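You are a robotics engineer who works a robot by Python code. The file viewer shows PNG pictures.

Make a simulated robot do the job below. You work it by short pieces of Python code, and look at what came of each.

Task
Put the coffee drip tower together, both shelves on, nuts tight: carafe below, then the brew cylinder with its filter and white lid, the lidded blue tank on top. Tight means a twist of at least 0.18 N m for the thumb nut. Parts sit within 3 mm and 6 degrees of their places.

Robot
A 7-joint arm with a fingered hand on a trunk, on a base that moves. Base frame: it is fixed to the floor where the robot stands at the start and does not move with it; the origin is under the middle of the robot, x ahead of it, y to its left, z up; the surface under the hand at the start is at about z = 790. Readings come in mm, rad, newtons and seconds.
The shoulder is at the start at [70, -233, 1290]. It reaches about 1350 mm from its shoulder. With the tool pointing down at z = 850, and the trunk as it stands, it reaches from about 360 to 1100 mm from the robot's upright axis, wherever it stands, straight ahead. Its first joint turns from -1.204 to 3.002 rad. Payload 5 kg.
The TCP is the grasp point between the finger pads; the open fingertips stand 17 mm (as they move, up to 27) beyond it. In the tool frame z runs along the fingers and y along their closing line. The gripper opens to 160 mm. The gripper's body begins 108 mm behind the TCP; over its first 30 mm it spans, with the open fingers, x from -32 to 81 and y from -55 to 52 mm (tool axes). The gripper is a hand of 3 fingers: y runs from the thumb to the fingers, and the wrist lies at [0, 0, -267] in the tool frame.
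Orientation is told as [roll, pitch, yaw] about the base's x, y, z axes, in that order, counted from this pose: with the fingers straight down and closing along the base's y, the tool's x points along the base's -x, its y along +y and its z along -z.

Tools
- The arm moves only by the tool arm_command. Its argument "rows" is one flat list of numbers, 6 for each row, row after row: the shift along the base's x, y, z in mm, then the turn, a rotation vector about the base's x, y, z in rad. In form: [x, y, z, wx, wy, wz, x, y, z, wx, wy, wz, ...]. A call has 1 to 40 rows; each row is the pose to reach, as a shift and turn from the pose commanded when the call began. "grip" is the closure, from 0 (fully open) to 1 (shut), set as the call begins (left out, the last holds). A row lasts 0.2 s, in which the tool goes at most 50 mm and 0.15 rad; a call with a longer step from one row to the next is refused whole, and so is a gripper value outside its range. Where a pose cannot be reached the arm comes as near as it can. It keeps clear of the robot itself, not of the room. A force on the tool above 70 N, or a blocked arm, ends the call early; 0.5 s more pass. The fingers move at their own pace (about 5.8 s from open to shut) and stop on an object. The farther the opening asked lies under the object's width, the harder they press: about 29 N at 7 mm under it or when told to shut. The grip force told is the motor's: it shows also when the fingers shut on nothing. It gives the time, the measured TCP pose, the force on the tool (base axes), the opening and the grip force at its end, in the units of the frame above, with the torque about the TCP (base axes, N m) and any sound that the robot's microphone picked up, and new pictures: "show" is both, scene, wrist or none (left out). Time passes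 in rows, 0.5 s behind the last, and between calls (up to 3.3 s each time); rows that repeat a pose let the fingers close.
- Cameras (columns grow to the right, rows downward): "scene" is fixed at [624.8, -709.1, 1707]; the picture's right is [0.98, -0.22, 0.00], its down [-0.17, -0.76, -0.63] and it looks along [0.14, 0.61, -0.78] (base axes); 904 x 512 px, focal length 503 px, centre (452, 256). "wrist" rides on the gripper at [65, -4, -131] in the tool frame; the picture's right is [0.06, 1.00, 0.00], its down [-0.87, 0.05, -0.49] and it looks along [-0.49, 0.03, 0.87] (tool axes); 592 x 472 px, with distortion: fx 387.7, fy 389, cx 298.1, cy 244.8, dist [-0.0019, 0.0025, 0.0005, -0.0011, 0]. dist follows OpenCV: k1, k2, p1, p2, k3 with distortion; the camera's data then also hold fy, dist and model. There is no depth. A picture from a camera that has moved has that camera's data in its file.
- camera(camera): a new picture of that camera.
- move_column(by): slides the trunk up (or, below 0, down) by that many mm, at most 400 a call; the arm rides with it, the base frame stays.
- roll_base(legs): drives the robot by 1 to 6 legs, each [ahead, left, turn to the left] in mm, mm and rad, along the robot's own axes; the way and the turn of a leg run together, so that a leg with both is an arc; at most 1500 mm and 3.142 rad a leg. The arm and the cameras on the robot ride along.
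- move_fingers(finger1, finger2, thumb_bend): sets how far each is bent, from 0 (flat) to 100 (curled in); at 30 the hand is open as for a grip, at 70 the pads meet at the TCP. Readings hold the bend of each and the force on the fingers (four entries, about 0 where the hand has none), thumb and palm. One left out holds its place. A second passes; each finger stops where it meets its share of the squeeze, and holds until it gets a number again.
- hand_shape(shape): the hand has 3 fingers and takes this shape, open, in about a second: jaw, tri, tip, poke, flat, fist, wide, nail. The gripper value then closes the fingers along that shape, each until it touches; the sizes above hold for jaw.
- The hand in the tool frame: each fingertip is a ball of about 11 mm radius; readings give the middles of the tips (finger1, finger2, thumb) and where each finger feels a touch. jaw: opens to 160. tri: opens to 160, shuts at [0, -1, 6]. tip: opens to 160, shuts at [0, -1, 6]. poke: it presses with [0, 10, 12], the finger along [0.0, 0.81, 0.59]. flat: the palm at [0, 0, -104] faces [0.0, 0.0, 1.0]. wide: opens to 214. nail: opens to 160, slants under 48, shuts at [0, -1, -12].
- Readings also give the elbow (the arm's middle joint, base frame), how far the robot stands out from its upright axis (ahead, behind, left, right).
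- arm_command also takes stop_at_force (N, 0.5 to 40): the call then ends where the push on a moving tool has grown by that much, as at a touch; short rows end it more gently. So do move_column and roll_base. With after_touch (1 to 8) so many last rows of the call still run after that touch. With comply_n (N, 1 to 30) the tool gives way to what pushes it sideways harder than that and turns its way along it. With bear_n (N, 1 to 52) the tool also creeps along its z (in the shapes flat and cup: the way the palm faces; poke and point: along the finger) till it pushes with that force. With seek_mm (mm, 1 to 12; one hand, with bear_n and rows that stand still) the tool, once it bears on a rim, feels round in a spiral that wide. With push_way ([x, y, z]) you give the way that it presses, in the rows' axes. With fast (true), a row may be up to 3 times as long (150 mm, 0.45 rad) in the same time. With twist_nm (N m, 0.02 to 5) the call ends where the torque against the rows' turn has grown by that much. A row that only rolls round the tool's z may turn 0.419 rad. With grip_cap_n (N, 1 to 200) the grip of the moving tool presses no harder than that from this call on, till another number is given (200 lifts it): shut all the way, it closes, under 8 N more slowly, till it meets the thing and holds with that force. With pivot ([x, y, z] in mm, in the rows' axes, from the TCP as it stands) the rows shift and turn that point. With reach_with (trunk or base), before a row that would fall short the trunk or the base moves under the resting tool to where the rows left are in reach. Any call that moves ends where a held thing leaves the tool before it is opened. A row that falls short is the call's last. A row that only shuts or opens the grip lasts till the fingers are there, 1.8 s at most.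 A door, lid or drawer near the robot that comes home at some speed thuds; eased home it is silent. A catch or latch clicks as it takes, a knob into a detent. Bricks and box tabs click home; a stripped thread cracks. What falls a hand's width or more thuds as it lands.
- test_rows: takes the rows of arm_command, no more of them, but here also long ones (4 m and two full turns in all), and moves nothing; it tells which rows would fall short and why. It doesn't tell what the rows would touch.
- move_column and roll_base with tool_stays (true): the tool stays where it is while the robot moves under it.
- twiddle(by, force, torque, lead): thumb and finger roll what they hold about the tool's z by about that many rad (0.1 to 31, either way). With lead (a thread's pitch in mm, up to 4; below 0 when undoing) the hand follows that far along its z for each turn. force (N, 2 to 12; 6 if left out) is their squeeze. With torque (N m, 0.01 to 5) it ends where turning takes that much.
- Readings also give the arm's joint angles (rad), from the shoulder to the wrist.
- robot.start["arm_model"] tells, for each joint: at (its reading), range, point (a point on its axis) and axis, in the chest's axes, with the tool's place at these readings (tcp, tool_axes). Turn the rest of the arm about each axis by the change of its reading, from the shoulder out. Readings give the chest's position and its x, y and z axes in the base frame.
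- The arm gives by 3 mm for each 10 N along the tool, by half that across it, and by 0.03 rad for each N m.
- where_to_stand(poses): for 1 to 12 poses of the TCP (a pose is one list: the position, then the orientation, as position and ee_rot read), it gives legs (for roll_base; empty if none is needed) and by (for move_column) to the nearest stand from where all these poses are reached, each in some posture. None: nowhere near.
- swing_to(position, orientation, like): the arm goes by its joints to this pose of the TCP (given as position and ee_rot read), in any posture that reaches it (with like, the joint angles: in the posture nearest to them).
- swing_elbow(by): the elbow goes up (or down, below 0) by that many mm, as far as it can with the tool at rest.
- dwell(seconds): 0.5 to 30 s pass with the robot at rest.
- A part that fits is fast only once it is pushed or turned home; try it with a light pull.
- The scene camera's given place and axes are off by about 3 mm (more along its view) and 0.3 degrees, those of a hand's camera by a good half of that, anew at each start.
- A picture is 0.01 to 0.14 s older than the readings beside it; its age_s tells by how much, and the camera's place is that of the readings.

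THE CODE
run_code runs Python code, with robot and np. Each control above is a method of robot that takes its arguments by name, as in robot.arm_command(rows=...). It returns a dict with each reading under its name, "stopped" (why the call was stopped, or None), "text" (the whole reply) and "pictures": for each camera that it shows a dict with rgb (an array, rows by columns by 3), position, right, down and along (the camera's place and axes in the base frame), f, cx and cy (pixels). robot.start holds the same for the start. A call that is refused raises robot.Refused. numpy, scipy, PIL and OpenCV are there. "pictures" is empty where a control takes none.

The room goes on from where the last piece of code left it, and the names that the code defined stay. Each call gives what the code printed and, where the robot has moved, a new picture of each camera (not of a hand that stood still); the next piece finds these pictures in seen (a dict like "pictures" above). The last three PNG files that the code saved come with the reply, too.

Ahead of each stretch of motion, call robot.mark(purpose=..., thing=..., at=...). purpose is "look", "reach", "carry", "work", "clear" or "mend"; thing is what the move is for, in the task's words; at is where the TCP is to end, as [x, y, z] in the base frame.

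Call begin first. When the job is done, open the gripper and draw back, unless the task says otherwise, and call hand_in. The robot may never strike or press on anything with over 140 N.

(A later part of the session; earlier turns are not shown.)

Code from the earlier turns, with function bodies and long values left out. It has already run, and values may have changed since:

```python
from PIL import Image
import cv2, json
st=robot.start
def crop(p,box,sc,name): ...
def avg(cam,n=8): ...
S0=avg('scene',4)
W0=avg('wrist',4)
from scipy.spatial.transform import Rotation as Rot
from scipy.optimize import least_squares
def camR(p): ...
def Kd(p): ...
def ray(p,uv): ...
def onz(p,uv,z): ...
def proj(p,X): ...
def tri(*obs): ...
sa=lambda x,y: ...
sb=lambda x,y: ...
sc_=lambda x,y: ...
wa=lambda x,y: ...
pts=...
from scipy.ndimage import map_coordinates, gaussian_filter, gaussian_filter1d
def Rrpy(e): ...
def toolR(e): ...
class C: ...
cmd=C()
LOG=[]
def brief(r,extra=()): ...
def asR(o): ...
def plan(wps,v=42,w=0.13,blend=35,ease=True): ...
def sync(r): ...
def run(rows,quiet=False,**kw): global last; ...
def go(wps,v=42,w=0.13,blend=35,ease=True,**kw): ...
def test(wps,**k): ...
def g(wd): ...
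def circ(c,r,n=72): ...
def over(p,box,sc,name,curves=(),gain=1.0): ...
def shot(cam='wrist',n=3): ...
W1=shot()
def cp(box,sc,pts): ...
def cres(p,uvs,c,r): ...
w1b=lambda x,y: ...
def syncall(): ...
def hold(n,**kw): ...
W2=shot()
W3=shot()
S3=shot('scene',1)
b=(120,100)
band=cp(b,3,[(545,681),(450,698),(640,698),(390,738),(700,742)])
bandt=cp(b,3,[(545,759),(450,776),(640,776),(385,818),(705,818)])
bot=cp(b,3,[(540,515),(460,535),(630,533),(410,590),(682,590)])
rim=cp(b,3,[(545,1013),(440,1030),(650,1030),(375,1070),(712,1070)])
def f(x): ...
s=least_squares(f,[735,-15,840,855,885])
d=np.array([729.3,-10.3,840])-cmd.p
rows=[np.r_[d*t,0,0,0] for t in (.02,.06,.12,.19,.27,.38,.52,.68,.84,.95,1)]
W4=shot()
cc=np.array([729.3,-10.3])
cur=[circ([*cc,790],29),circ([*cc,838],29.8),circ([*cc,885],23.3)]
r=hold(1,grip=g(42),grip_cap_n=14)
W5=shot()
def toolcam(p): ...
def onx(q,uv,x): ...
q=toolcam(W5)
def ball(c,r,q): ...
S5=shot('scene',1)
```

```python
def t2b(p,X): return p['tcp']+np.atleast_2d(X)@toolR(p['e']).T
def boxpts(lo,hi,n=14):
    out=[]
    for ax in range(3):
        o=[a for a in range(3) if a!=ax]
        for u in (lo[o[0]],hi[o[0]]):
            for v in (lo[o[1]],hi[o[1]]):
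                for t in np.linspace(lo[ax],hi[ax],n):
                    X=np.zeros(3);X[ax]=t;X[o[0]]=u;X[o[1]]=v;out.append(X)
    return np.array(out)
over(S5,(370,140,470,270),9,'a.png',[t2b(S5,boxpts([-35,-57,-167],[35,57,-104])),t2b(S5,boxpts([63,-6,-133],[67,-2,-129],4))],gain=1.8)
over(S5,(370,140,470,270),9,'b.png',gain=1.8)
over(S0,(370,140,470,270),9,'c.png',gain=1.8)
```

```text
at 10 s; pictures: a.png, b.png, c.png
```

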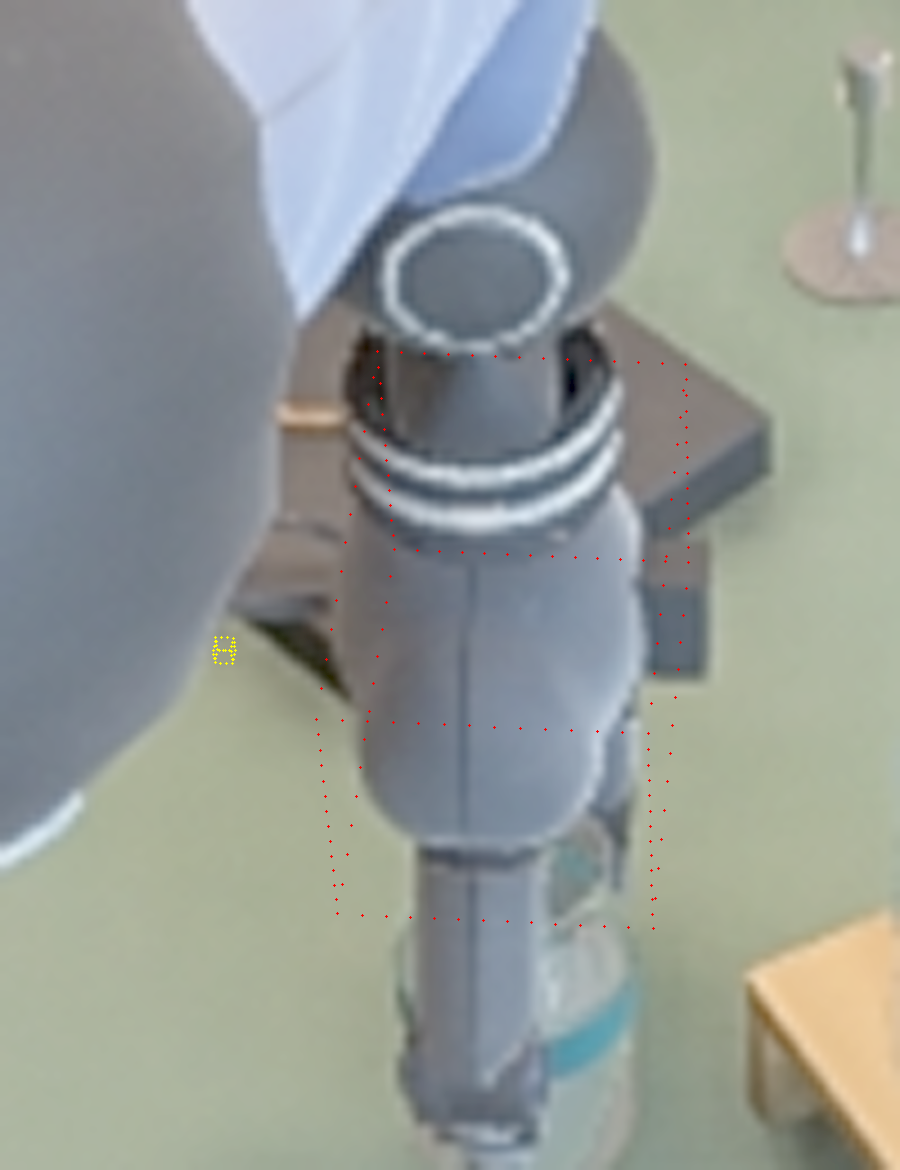

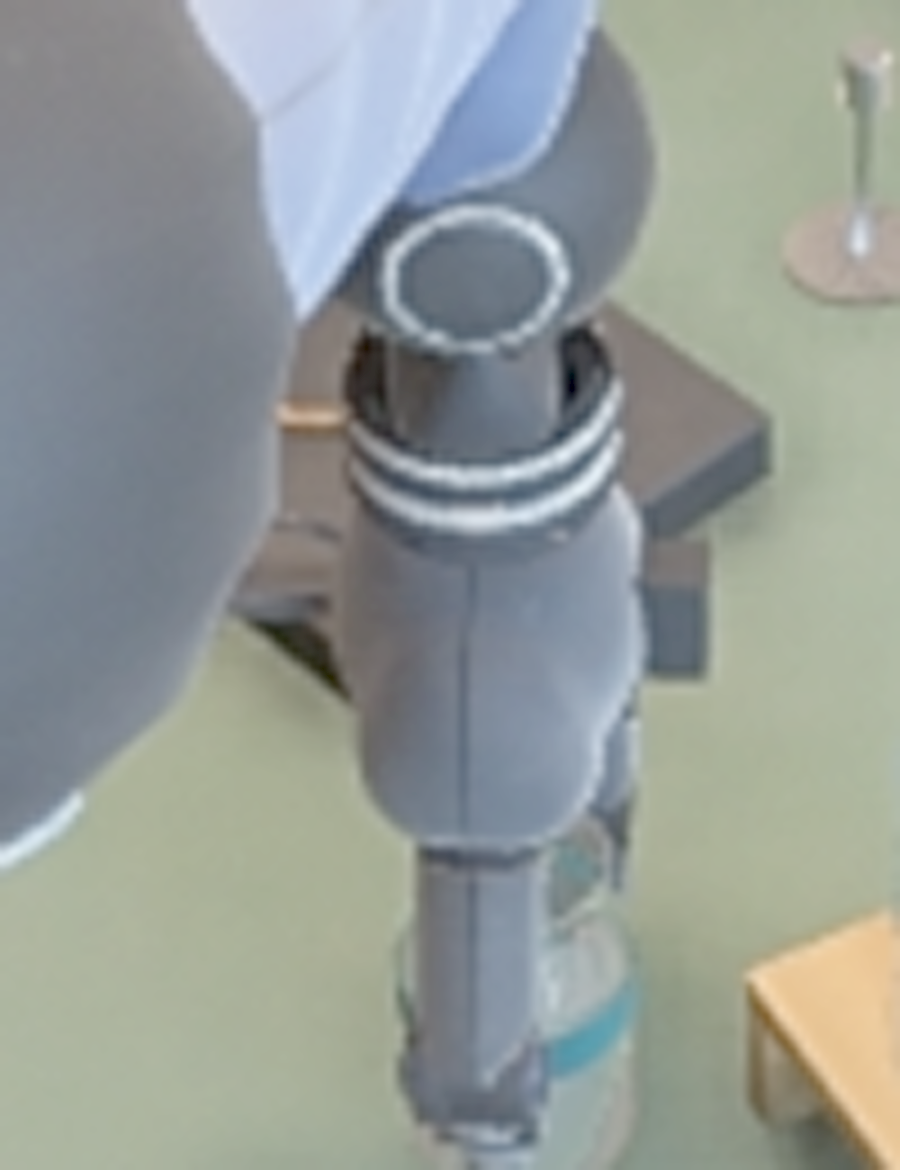

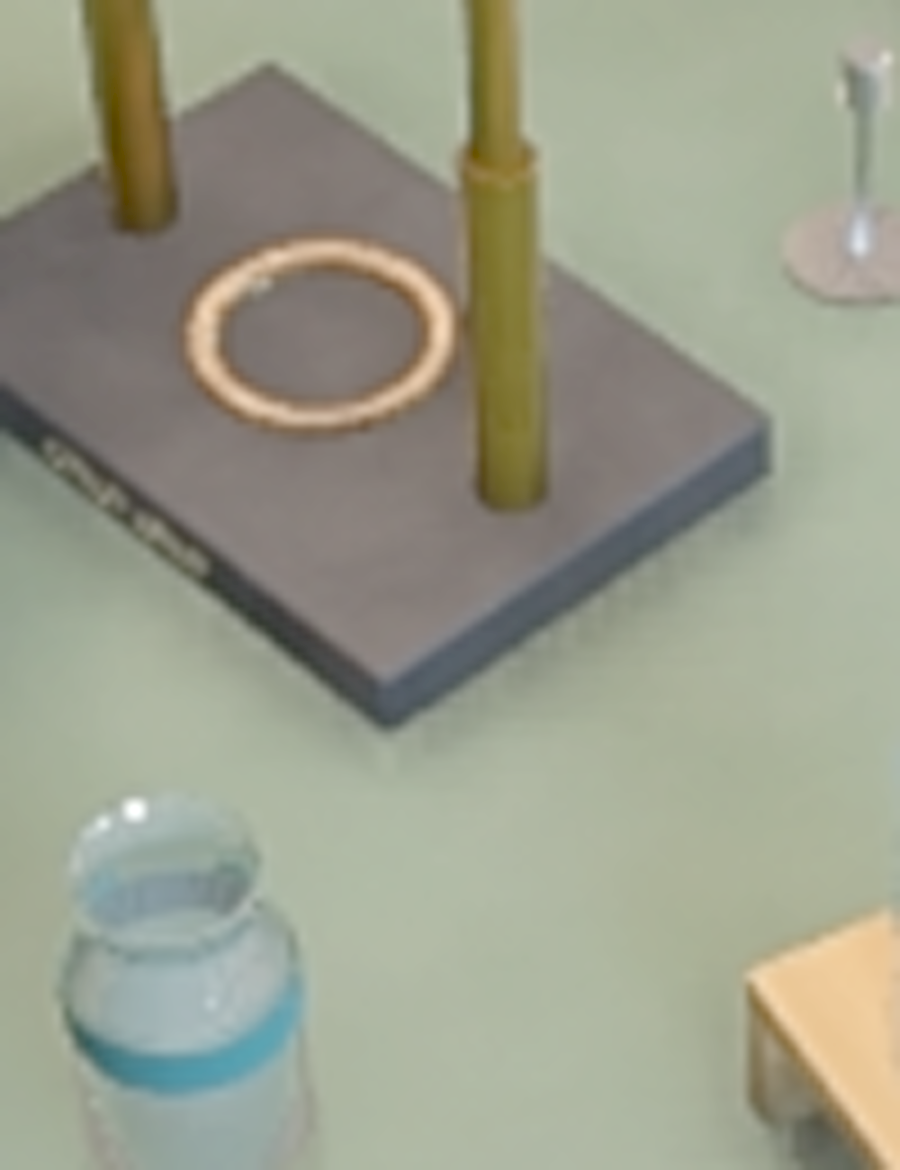

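```python
robot.mark(purpose='carry',thing='carafe',at=[719,262,865])
syncall()
r=go([((729,-10,960),-0.28),((715,60,1195),-0.28),((719,262,1195),-0.28),((719,262,1150),-0.28)],blend=90)
W6=shot();S6=shot('scene',1)
print(r['fingertips'],r['touch'],toolcam(W6)['position'])
rodL=np.array([677.3,327.2]);rodR=np.array([762.4,196.3])
def rodc(L,R,z1=939,z2=1091,z3=1116): return [np.r_[circ([*c,z1],10,30),circ([*c,z2],7,30),circ([*c,z3],3,20)] for c in (L,R)]+[circ([*(L+R)/2,820],36)]
over(W6,(0,0,592,472),2,'a.png',rodc(rodL,rodR))
crop(S6,(340,0,500,240),5,'b.png')
```

```text
{'time': 14.5, 'position': [718.6, 262.9, 1150.2], 'ee_rot': [0.003, 0.005, -0.282], 'ft_force': [-0.4, -1.8, -1.4], 'wrist_torque': [-0.01, -0.01, 0.0], 'grip_width': 49.1, 'finger_force': 13.9, 'stopped': None}
   cmd [ 719.  262. 1150.] [0.0, 0.0, -0.28]
[[14.9, 34.0, 5.6], [-15.0, 36.3, 7.0], [1.3, -35.3, 3.6]] [[11.8, 27.3, 6.8], [-11.5, 27.2, 5.6], [0.0, -25.9, 4.5]] [  66.66    -4.265 -129.382]
at 15 s; pictures: scene, wrist, a.png, b.png
```

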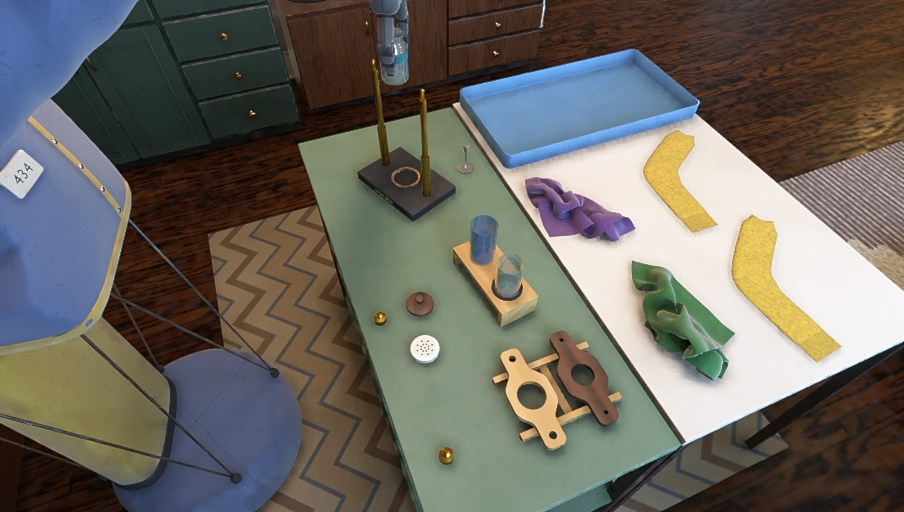

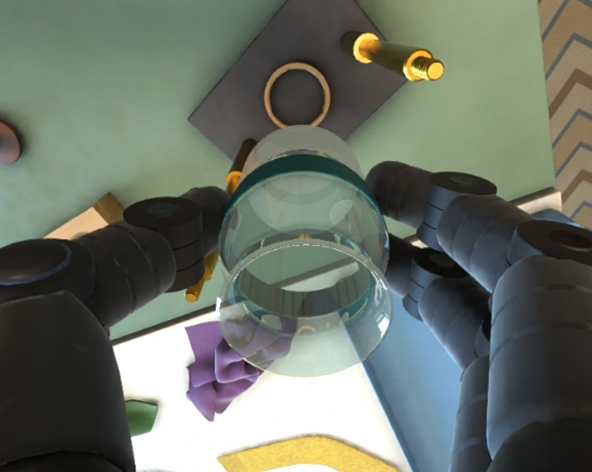

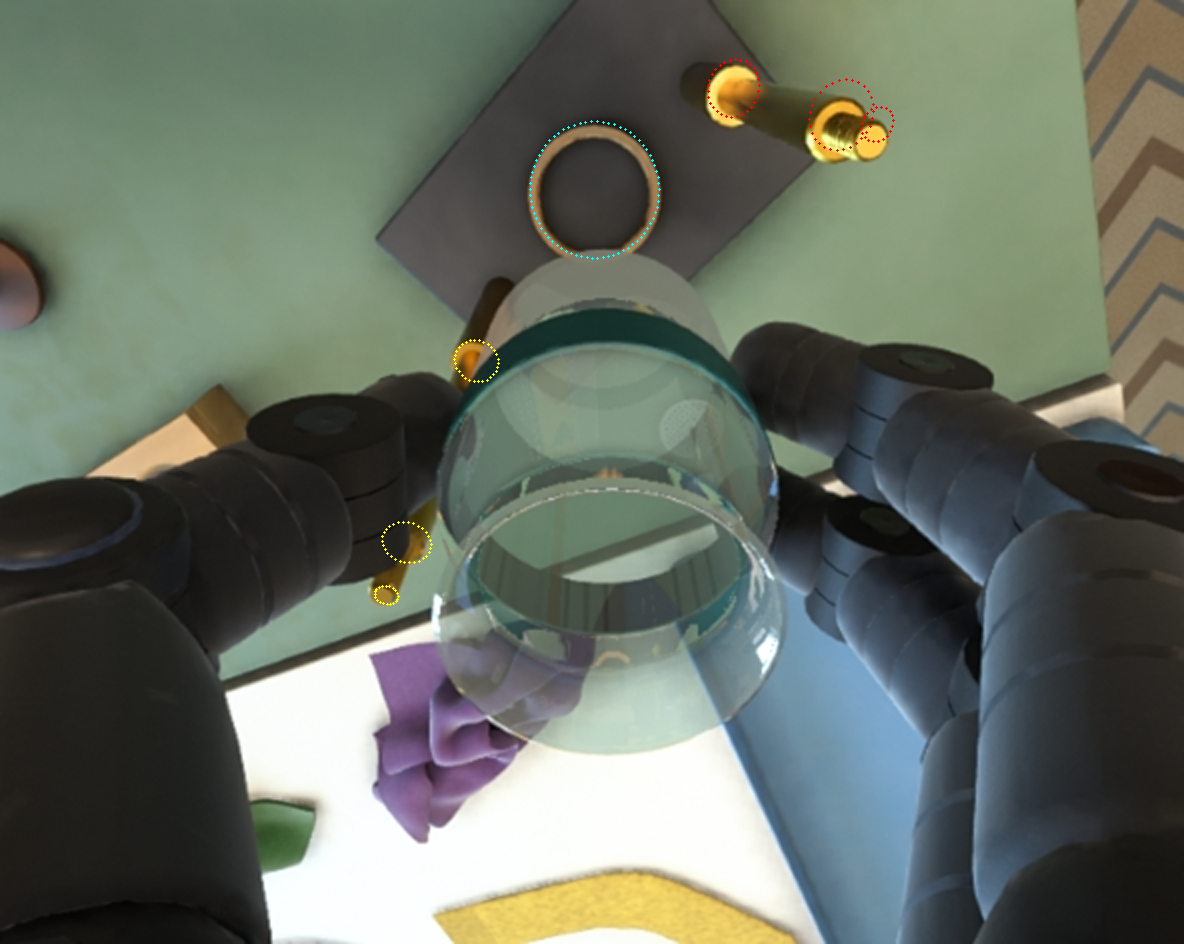

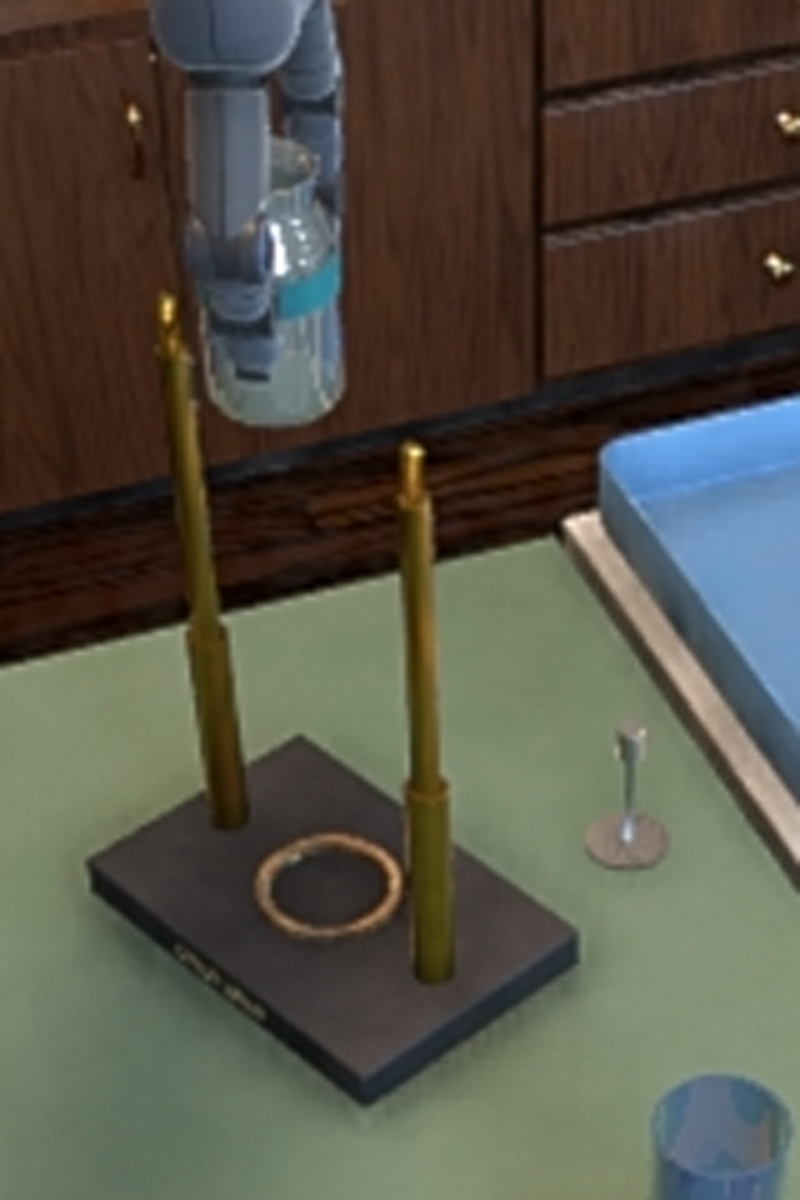

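```python
def edges(p,c,r,arc=None,rng=2.5,n=60,pol=0,ch=None,thr=3,sig=0.7):
    im=p.get('f32',p['rgb']).astype(float); im=np.dstack([gaussian_filter(im[...,k],sig) for k in range(3)])
    U=proj(p,circ(c,r,n)); U2=proj(p,circ(c,r*1.01,n)); uc=U.mean(0); T=np.roll(U,-1,0)-np.roll(U,1,0); N=np.c_[T[:,1],-T[:,0]]; N/=np.linalg.norm(N,axis=1)[:,None]
    N*=np.sign(((U2-U)*N).sum(1))[:,None]; out=[]; s=np.arange(-rng,rng+.01,.1)
    for u,nn in zip(U,N):
        a=np.degrees(np.arctan2(-(u-uc)[1],(u-uc)[0]))%360
        if arc is not None and not any((a-lo)%360<=(hi-lo) for lo,hi in arc): continue
        P=u+s[:,None]*nn
        if P.min()<1 or P[:,0].max()>im.shape[1]-1 or P[:,1].max()>im.shape[0]-1: continue
        V=np.array([map_coordinates(im[...,k],[P[:,1]-.5,P[:,0]-.5],order=3,prefilter=False) for k in range(3)]).T
        D=np.gradient(V,.1,axis=0)
        G=np.linalg.norm(D,axis=1) if pol==0 else pol*(D@np.array(ch if ch is not None else [.58,.58,.58]))
        i=G.argmax()
        if 0<i<len(s)-1 and G[i]>thr: out.append(P[i])
    return np.array(out)
def onzs(p,U,z):
    K,d=Kd(p); x=cv2.undistortPoints(np.array(U,float).reshape(-1,1,2),K,d).reshape(-1,2)
    V=np.c_[x,np.ones(len(x))]@camR(p).T; o=np.array(p['position'],float); return o+V*((z-o[2])/V[:,2])[:,None]
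def fitc(p,U,z,r=None):
    X=onzs(p,U,z)[:,:2]; A=np.c_[2*X,np.ones(len(X))]; s=np.linalg.lstsq(A,(X**2).sum(1),rcond=None)[0]; c0=s[:2]; r0=np.sqrt(s[2]+c0@c0)
    s=least_squares(lambda x:np.r_[np.linalg.norm(X-x[:2],axis=1)-(x[2] if r is None else r),0 if r is None else x[2]-r],np.r_[c0,r0],loss='cauchy',f_scale=.2)
    return np.r_[s.x[:2],z],s.x[2],float(np.median(np.abs(s.fun)))
def find(p,c,r,fixr=False,rng=3,**k):
    c=np.array(c,float)
    for g_ in (rng,1.8):
        U=edges(p,c,r,rng=g_,**k); c,r,e=fitc(p,U,c[2],r if fixr else None)
    return dict(c=c,r=r,e=e,U=U,p=p)
def showf(fs,box,sc,name,gain=1):
    p=fs[0]['p']; over(p,box,sc,name,[np.vstack([circ(f['c'],f['r']) for f in fs]),np.zeros((1,3)),np.vstack([onzs(p,f['U'],f['c'][2]) for f in fs])],gain)
def pf(n,f): print(n,f['c'],round(f['r'],2),round(f['e'],2),len(f['U']))
F={}
F['ring',0]=find(W0,onz(W0,wa(683,500),820),36.5,pol=-1)
F['ringi',0]=find(W0,onz(W0,wa(683,500),820),30.5,pol=1)
F['ring',6]=find(W6,onz(W6,(297,96),820),36.5,pol=-1,arc=[(-45,225)])
F['ringi',6]=find(W6,onz(W6,(297,96),820),30.5,pol=1,arc=[(-45,225)])
F['tipL',0]=find(W0,onz(W0,wa(1084,1020),1116),3,rng=2,arc=[(-90,90),(200,270)])
F['tipR',0]=find(W0,onz(W0,wa(93,1430),1116),3,rng=2)
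F['tipL',6]=find(W6,onz(W6,(435.5,70.5),1116),3,rng=2,pol=-1)
F['sh1L',0]=find(W0,onz(W0,wa(955,515),939),10,pol=-1,arc=[(-20,220)])
F['sh1R',0]=find(W0,onz(W0,wa(377,808),939),10,pol=-1,ch=[1,0,-1],arc=[(-40,180)])
F['sh1L',6]=find(W6,onz(W6,(366.5,48),939),10,pol=-1,arc=[(50,290)])
F['sh2L',6]=find(W6,onz(W6,(418,65),1091),6.5,pol=-1,ch=[1,0,-1],arc=[(40,290)])
for k,f in F.items(): pf(k,f)
showf([f for k,f in F.items() if k[1]==6],(255,20,455,135),7,'a.png')
showf([f for k,f in F.items() if k[1]==0],(100,130,400,430),4,'b.png')
crop(W6,(175,250,235,315),14,'c.png')
```

```text
('ring', 0) [722.502 262.371 820.   ] 36.79 0.03 60
('ringi', 0) [722.158 262.187 820.   ] 31.32 0.12 60
('ring', 6) [722.643 260.894 820.   ] 36.93 0.03 44
('ringi', 6) [723.236 260.533 820.   ] 31.64 0.15 44
('tipL', 0) [ 677.111  326.898 1116.   ] 2.86 0.04 39
('tipR', 0) [ 758.246  197.018 1116.   ] 2.9 0.07 58
('tipL', 6) [ 680.044  325.853 1116.   ] 2.86 0.03 60
('sh1L', 0) [678.415 328.052 939.   ] 10.47 0.05 40
('sh1R', 0) [760.879 196.507 939.   ] 10.31 0.08 38
('sh1L', 6) [680.13  326.853 939.   ] 10.5 0.07 41
('sh2L', 6) [ 680.346  326.513 1091.   ] 6.06 0.05 42
at 15 s; pictures: a.png, b.png, c.png
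```

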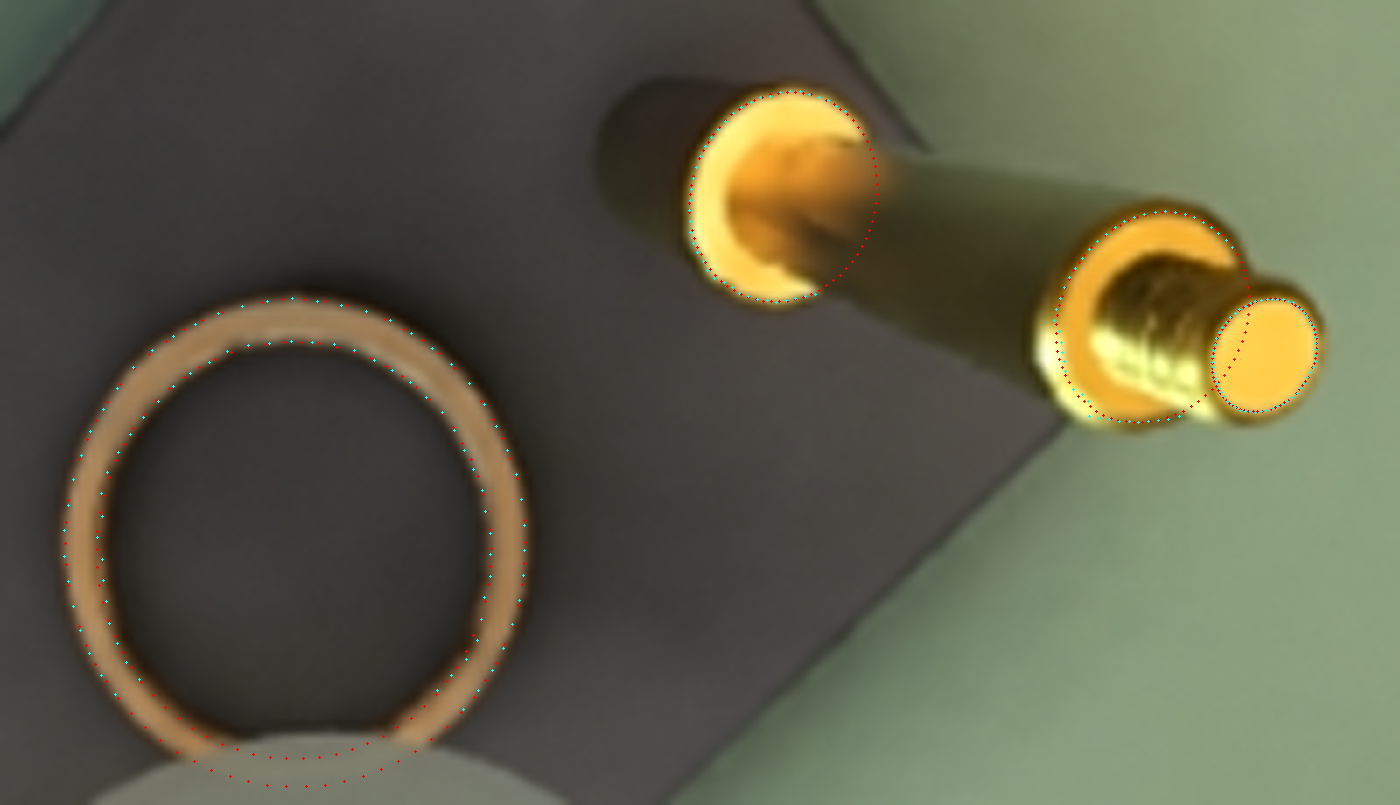

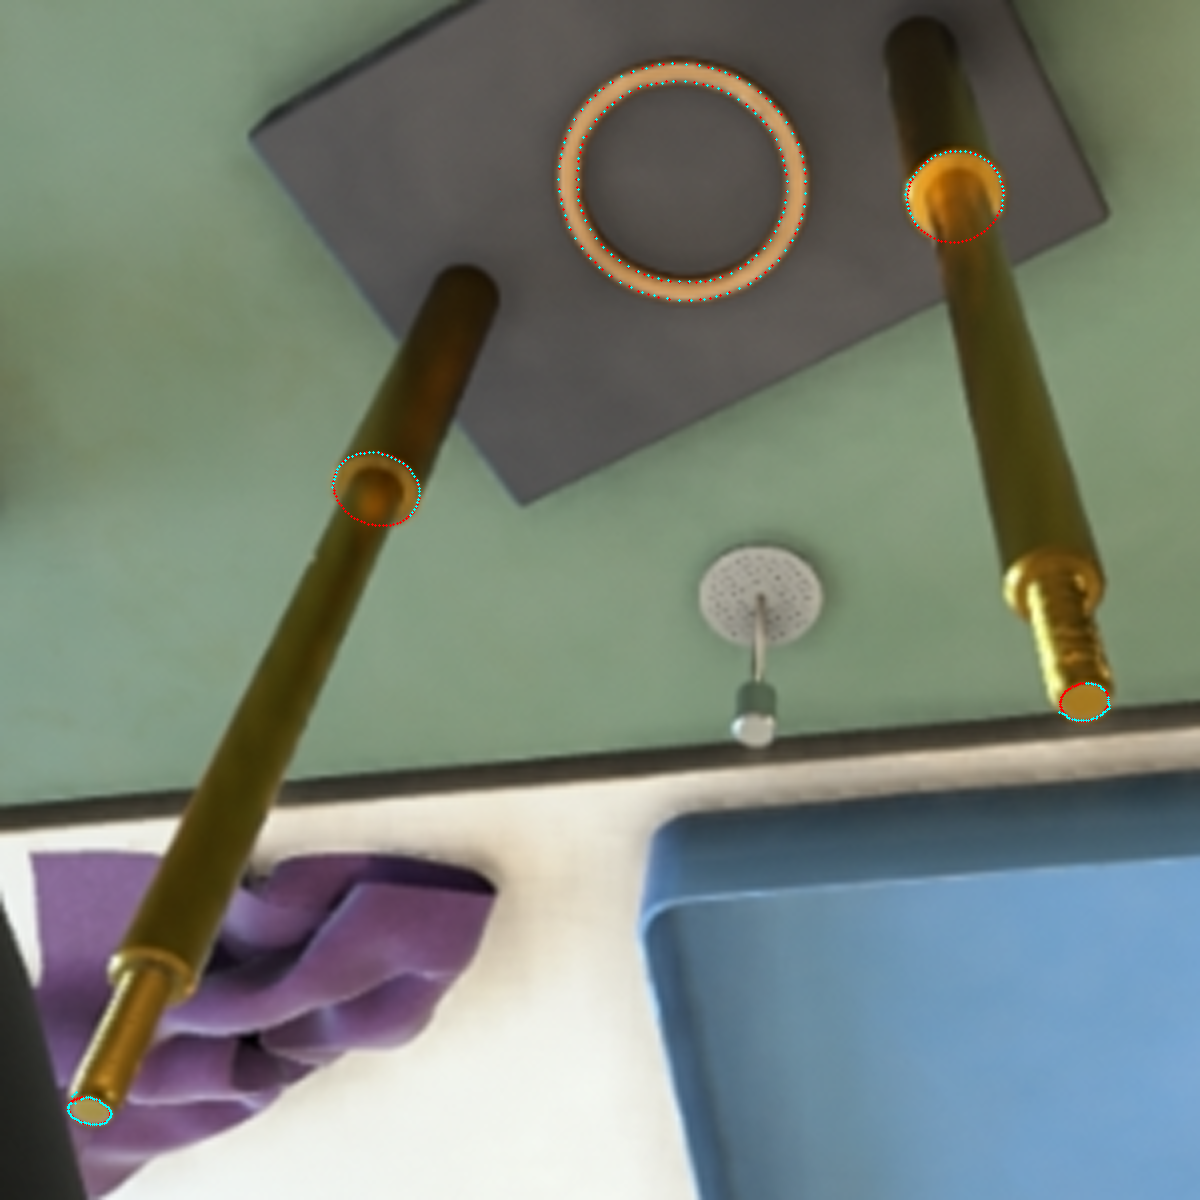

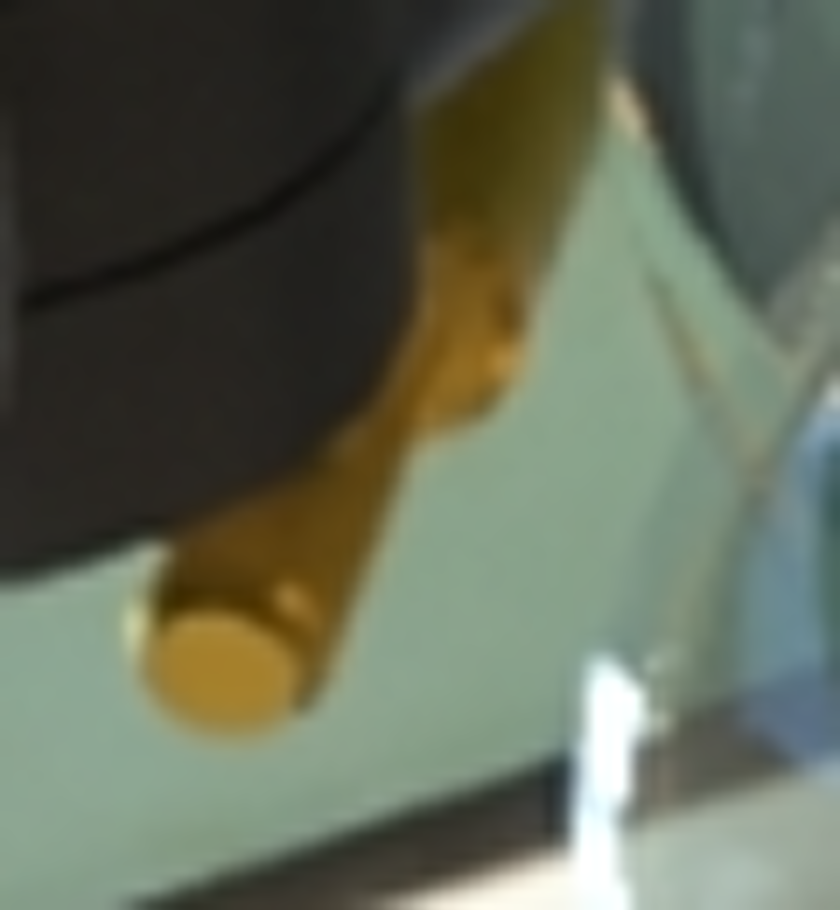

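```python
W0['tcp']=np.array(st['position'],float);W0['e']=np.array(st['ee_rot'],float)
F['tipR',6]=find(W6,onz(W6,(175+222/14,250+675/14),1116),3,rng=2)
PIC={0:W0,1:W1,4:W4,6:W6,'S':S0}
OBS=[]
def addF(name,k,f,s=.3): OBS.append((name,k,proj(f['p'],f['c'])[0],s))
for (n,k),f in F.items():
    if n!='ringi': addF(n,k,f,.5 if n.startswith('sh') else .3)
for n in ('cornerNL','cornerNR','cornerFL','cornerFR','sh2L','sh2R','filt','filtTop'): OBS.append((n,0,np.array(pts[n][1]),.7))
for n in pts: OBS.append((n,'S',np.array(pts[n][0]),.5))
OBS.append(('cornerNR',6,np.array([376/2,238/2]),.8))
for k,(a,b) in {'rackNL':(sb(619,290),w1b(1000,243)),'rackNR':(sb(912,685),w1b(55,660)),'footNR':(sb(903,763),w1b(160,455))}.items():
    OBS+= [(k,'S',np.array(a),.5),(k,1,np.array(b),.5)]
OBS+=[('rackNL',4,np.array([120+583/3,100+730/3]),.7),('rackFL',4,np.array([120+818/3,100+1044/3]),.7),('rackFL',1,np.array(w1b(1243,580)),.5)]
TN=['cx','cy','th','h','zb','zr','z1','z2','z3','a','b']
def towerpt(n,t):
    cx,cy,th,h,zb,zr,z1,z2,z3,a,b=t; d=np.array([-np.sin(th),np.cos(th)]); m=np.array([np.cos(th),np.sin(th)]); c=np.array([cx,cy])
    if n=='ring': return np.r_[c,zr]
    sg=1 if n[-1]=='L' else -1
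    if n.startswith('corner'): return np.r_[c+sg*a*d+(b if n[-2]=='F' else -b)*m,zb]
    if n[:3] in('tip','sh1','sh2'): return np.r_[c+sg*h*d,{'tip':z3,'sh1':z1,'sh2':z2}[n[:3]]]
def adj(p,dl):
    R=camR(p); R2=R@Rot.from_rotvec(dl[3:]).as_matrix(); q=dict(p); q['position']=p['position']+R@dl[:3]; q['right'],q['down'],q['along']=R2.T; return q
def BA(sp=.7,sr=.002):
    t0=[721,261,.56,77,815,820,939,1091,1116,107,73]
    free=sorted({o[0] for o in OBS if towerpt(o[0],t0) is None}); ks=[k for k in PIC if k!='S']
    X0=[tri(*[(PIC[k],uv) for n,k,uv,s in OBS if n==m])[0] for m in free]
    x0=np.r_[t0,np.zeros(12+6*len(ks)),np.ravel(X0)]; nt=len(t0)
    def un(x):
        t=x[:nt];sc=x[nt:nt+6];mt=x[nt+6:nt+12];pp=x[nt+12:nt+12+6*len(ks)].reshape(-1,6);X=dict(zip(free,x[nt+12+6*len(ks):].reshape(-1,3)))
        P={k:adj(PIC[k],mt+pp[i]) for i,k in enumerate(ks)};P['S']=adj(S0,sc); return t,sc,mt,pp,X,P
    def f(x):
        t,sc,mt,pp,X,P=un(x); r=[]
        for k in P:
            oo=[o for o in OBS if o[1]==k]
            if oo: r.append(((proj(P[k],[X[o[0]] if o[0] in X else towerpt(o[0],t) for o in oo])-[o[2] for o in oo])/np.array([o[3] for o in oo])[:,None]).ravel())
        return np.r_[np.concatenate(r),sc/[2.5,2.5,4,.004,.004,.004],mt/[1.3,1.3,1.8,.0025,.0025,.0025],(pp/[sp,sp,sp,sr,sr,sr]).ravel()]
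    s=least_squares(f,x0,loss='soft_l1',f_scale=2,x_scale='jac'); t,sc,mt,pp,X,P=un(s.x); sd=np.sqrt(np.diag(np.linalg.inv(s.jac.T@s.jac)))
    print({n:(round(a,3),round(b,3)) for n,a,b in zip(TN,t.tolist(),sd.tolist())},'cost',round(s.cost,1),len(OBS)*2); print('scene',sc,'mount',mt)
    for i,k in enumerate(ks): print(k,pp[i])
    print(X); return t,X,P,mt
TW,XF,PA,MT=BA()
q=toolcam(W6)
qq=dict(W6)
fb=find(W6,[719,263,1101],28.5,arc=[(30,150)],rng=6,fixr=True,thr=1); fl=find(W6,[719,263,1148],29.3,arc=[(35,145)],rng=6,fixr=True,pol=1); fr=find(W6,onz(W6,(304,303),1198),23,rng=6,fixr=False,thr=1)
for f_ in (fb,fl,fr): pf('',f_)
showf([fb,fl,fr],(200,110,410,390),4,'a.png')
```

```text
{'cx': (723.072, 1.502), 'cy': (259.918, 1.354), 'th': (0.561, 0.003), 'h': (79.614, 0.4), 'zb': (810.611, 2.745), 'zr': (819.463, 2.848), 'z1': (932.713, 2.397), 'z2': (1086.909, 1.945), 'z3': (1111.786, 1.865), 'a': (108.374, 0.558), 'b': (74.117, 0.46)} cost 11.4 82
scene [-0.287  1.199  0.679 -0.004  0.004 -0.004] mount [ 0.274 -0.076 -0.65  -0.001 -0.003 -0.001]
0 [-0.314  0.031 -0.305  0.    -0.002  0.   ]
1 [ 0.034  0.24  -0.039 -0.001  0.    -0.   ]
4 [ 0.027 -0.136  0.041  0.    -0.     0.   ]
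6 [ 0.332 -0.155  0.201 -0.001  0.    -0.   ]
{'filt': array([888.752, 291.289, 791.484]), 'filtTop': array([889.779, 290.5  , 865.396]), 'footNR': array([ 845.985, -204.459,  789.467]), 'rackFL': array([871.337,  11.39 , 839.218]), 'rackNL': array([786.226, -14.992, 839.761]), 'rackNR': array([ 844.802, -204.174,  840.241])}
 [ 719.505  264.006 1101.   ] 28.5 0.06 19
 [ 720.228  263.971 1148.   ] 29.3 0.02 17
 [ 717.68   264.593 1198.   ] 22.99 0.22 40
at 15 s; pictures: a.png
```

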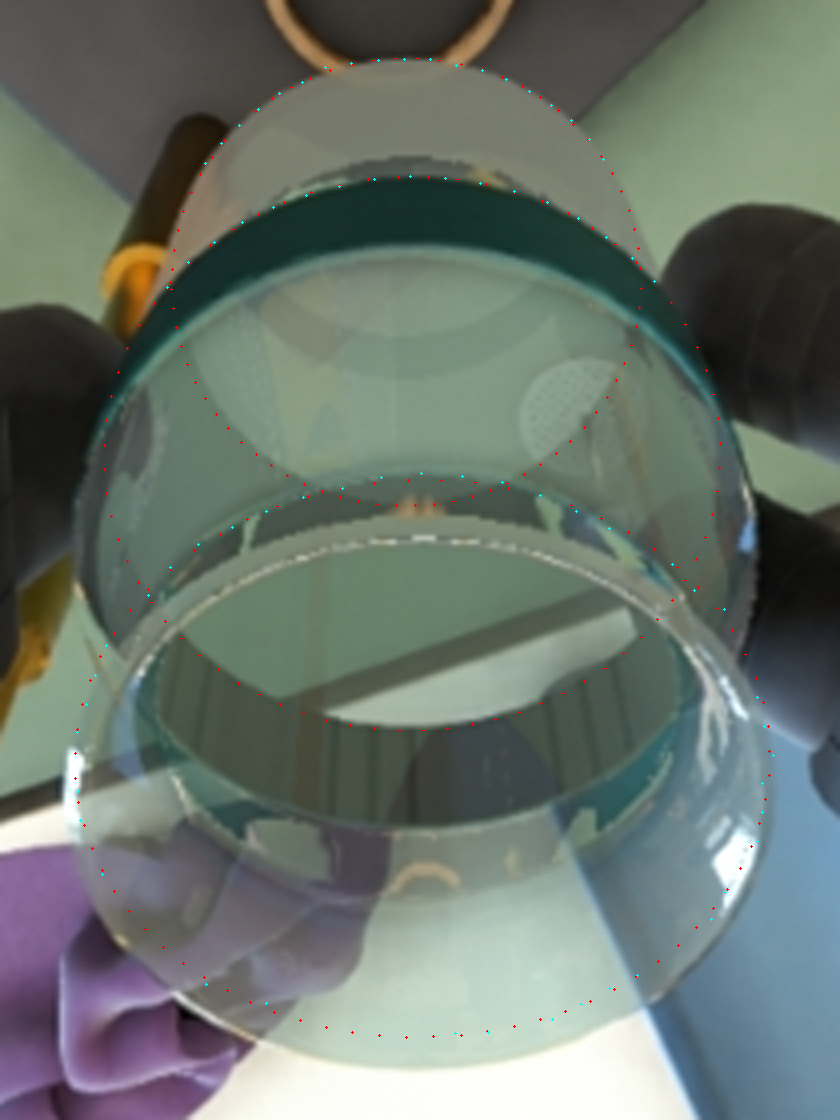

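```python
syncall()
r=go([((721.7,259.2,1090),-0.28),((721.7,259.2,893),-0.28)],v=32)
W7=shot();S7=shot('scene',1)
print(r['elbow'],toolcam(W7)['position'])
z=r['position'][2]-49.3
fb=find(W7,[723,260,z],28.5,arc=[(30,150)],rng=6,fixr=True,thr=1)
fo=find(W7,[723,260,819],37,arc=[(0,180)],rng=5,pol=-1); fi=find(W7,[723,260,819],31.4,arc=[(20,160)],rng=5,pol=1)
for f_ in (fb,fo,fi): pf('',f_)
showf([fb,fo,fi],(200,60,410,260),5,'a.png')
crop(S7,(320,20,500,240),5,'b.png')
```

```text
{'time': 17.1, 'position': [721.6, 258.7, 893.0], 'ee_rot': [-0.002, -0.005, -0.282], 'ft_force': [0.8, 0.2, -1.5], 'wrist_torque': [-0.02, -0.01, -0.02], 'grip_width': 49.1, 'finger_force': 14.2, 'stopped': None}
   cmd [721.7 259.2 893. ] [0.0, 0.0, -0.28]
[596.0, -107.6, 1438.2] [  65.207   -4.032 -128.92 ]
 [724.131 259.981 843.7  ] 28.5 0.07 19
 [723.666 260.571 819.   ] 36.69 0.05 29
 [723.233 260.652 819.   ] 30.8 0.02 23
at 17 s; pictures: scene, wrist, a.png, b.png
```

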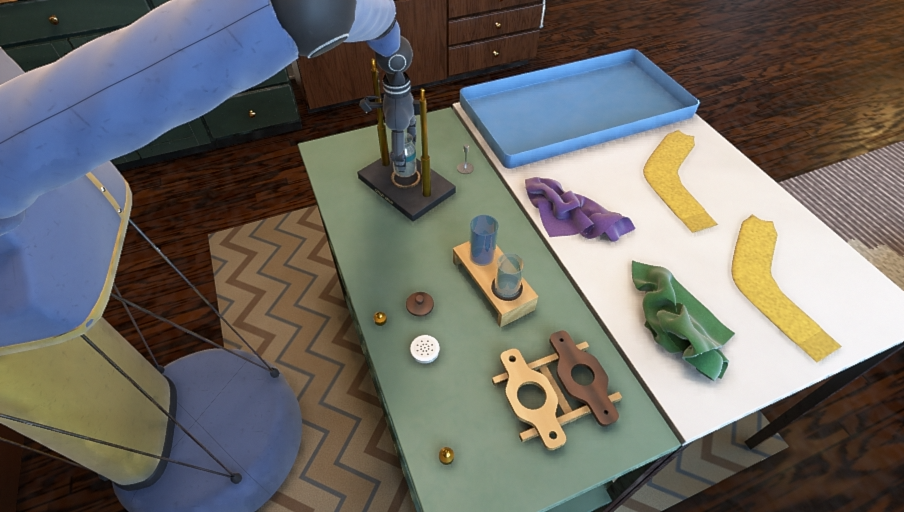

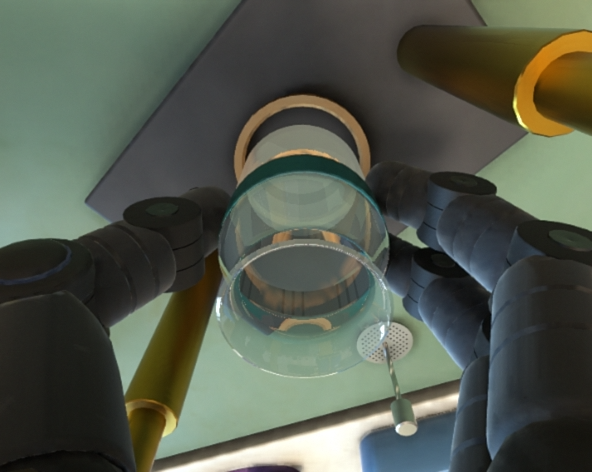

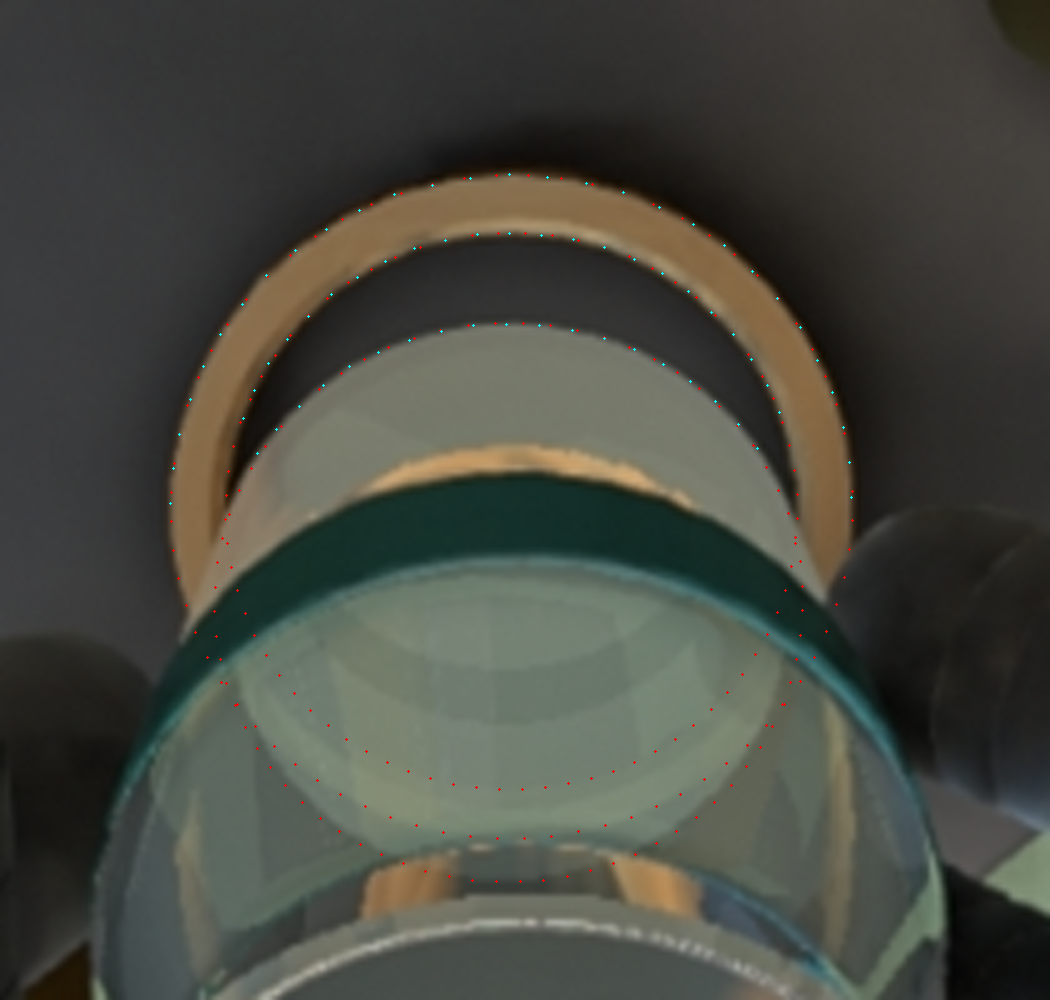

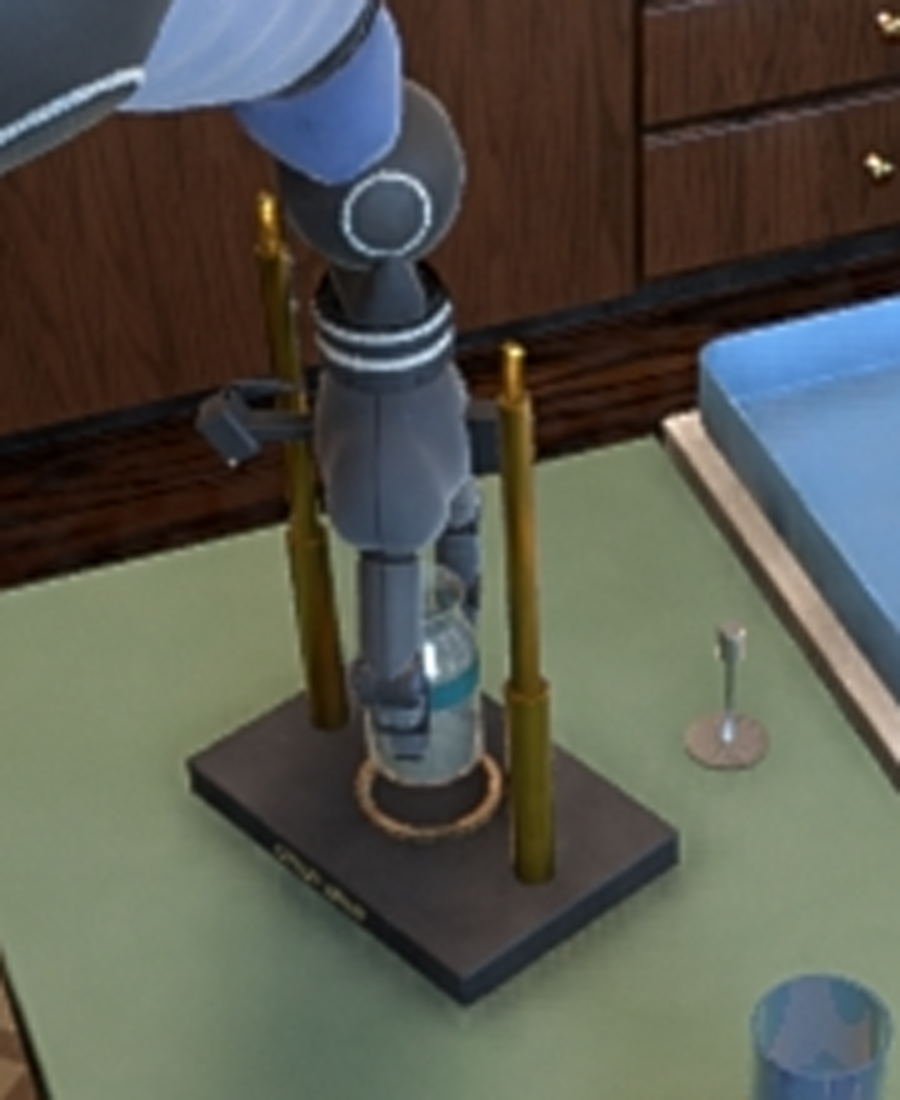

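```python
syncall()
zs=[-5,-10,-15,-20,-24,-27,-29.5,-31.5,-33,-34.5,-36,-37.5,-39]
rows=[[-0.6*min(1,(i+1)/3),0.5*min(1,(i+1)/3),z,0,0,0] for i,z in enumerate(zs)]
r=run(rows,stop_at_force=3)
print(r['text'])
W8=shot()
z=r['position'][2]-49.3
fo=find(W8,[723,260,819],37,arc=[(10,170)],rng=5,pol=-1); fl=find(W8,[723,260,z+47],29.3,arc=[(35,145)],rng=6,fixr=True,pol=1)
for f_ in (fo,fl): pf('',f_)
showf([fo,fl],(200,60,410,260),5,'a.png')
```

```text
{'time': 19.4, 'position': [720.5, 259.3, 864.7], 'ee_rot': [0.0, -0.005, -0.284], 'ft_force': [0.9, 0.3, 0.2], 'wrist_torque': [0.02, -0.03, 0.01], 'grip_width': 48.7, 'finger_force': 13.9, 'stopped': "stopped in row 9: the force on the tool changed by as much as was asked; the commanded pose now lies on the row's line, as far along as the tool got"}
   cmd [720.5 259.3 864.7] [-0.002, -0.005, -0.282]
time: 19.4
position: [720.5, 259.3, 864.7]
ee_rot: [0.0, -0.005, -0.284]
ft_force: [0.9, 0.3, 0.2]
wrist_torque: [0.02, -0.03, 0.01]
grip_width: 48.7
finger_force: 13.9
shape: jaw
bend: [58.0, 58.0, 58.0]
finger forces: [5.9, 6.6, 0.0, 0.0, 12.5, 0.0]
fingertips: [[14.9, 34.0, 5.6], [-14.7, 34.8, 5.4], [1.3, -35.3, 3.6]]
touch: [[12.4, 26.6, 6.1], [-12.4, 28.0, 5.5], [0.1, -26.1, 3.9]]
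joint angles: [1.85, -0.182, -2.147, 1.428, -0.984, 0.358, 1.918]
elbow: [602.9, -98.8, 1419.5]
joints allow a turn about the tool's z of: [1.222, -1.92]
trunk travel left (down, up): [-679.0, 261.0]
robot x, y, heading: [0.9, 2.3, -0.001]
stands out: [770.0, 282.0, 344.0, 314.0]
chest position: [-10.0, -0.1, 1289.7]
chest axes: [[1.0, 0.0, 0.0081], [0.0, 1.0, 0.0004], [-0.0081, -0.0004, 1.0]]
stopped in row 9: the force on the tool changed by as much as was asked; the commanded pose now lies on the row's line, as far along as the tool got
 [722.625 260.633 819.   ] 36.87 0.03 25
 [722.983 261.498 862.4  ] 29.3 0.02 17
at 19 s; pictures: scene, wrist, a.png
```

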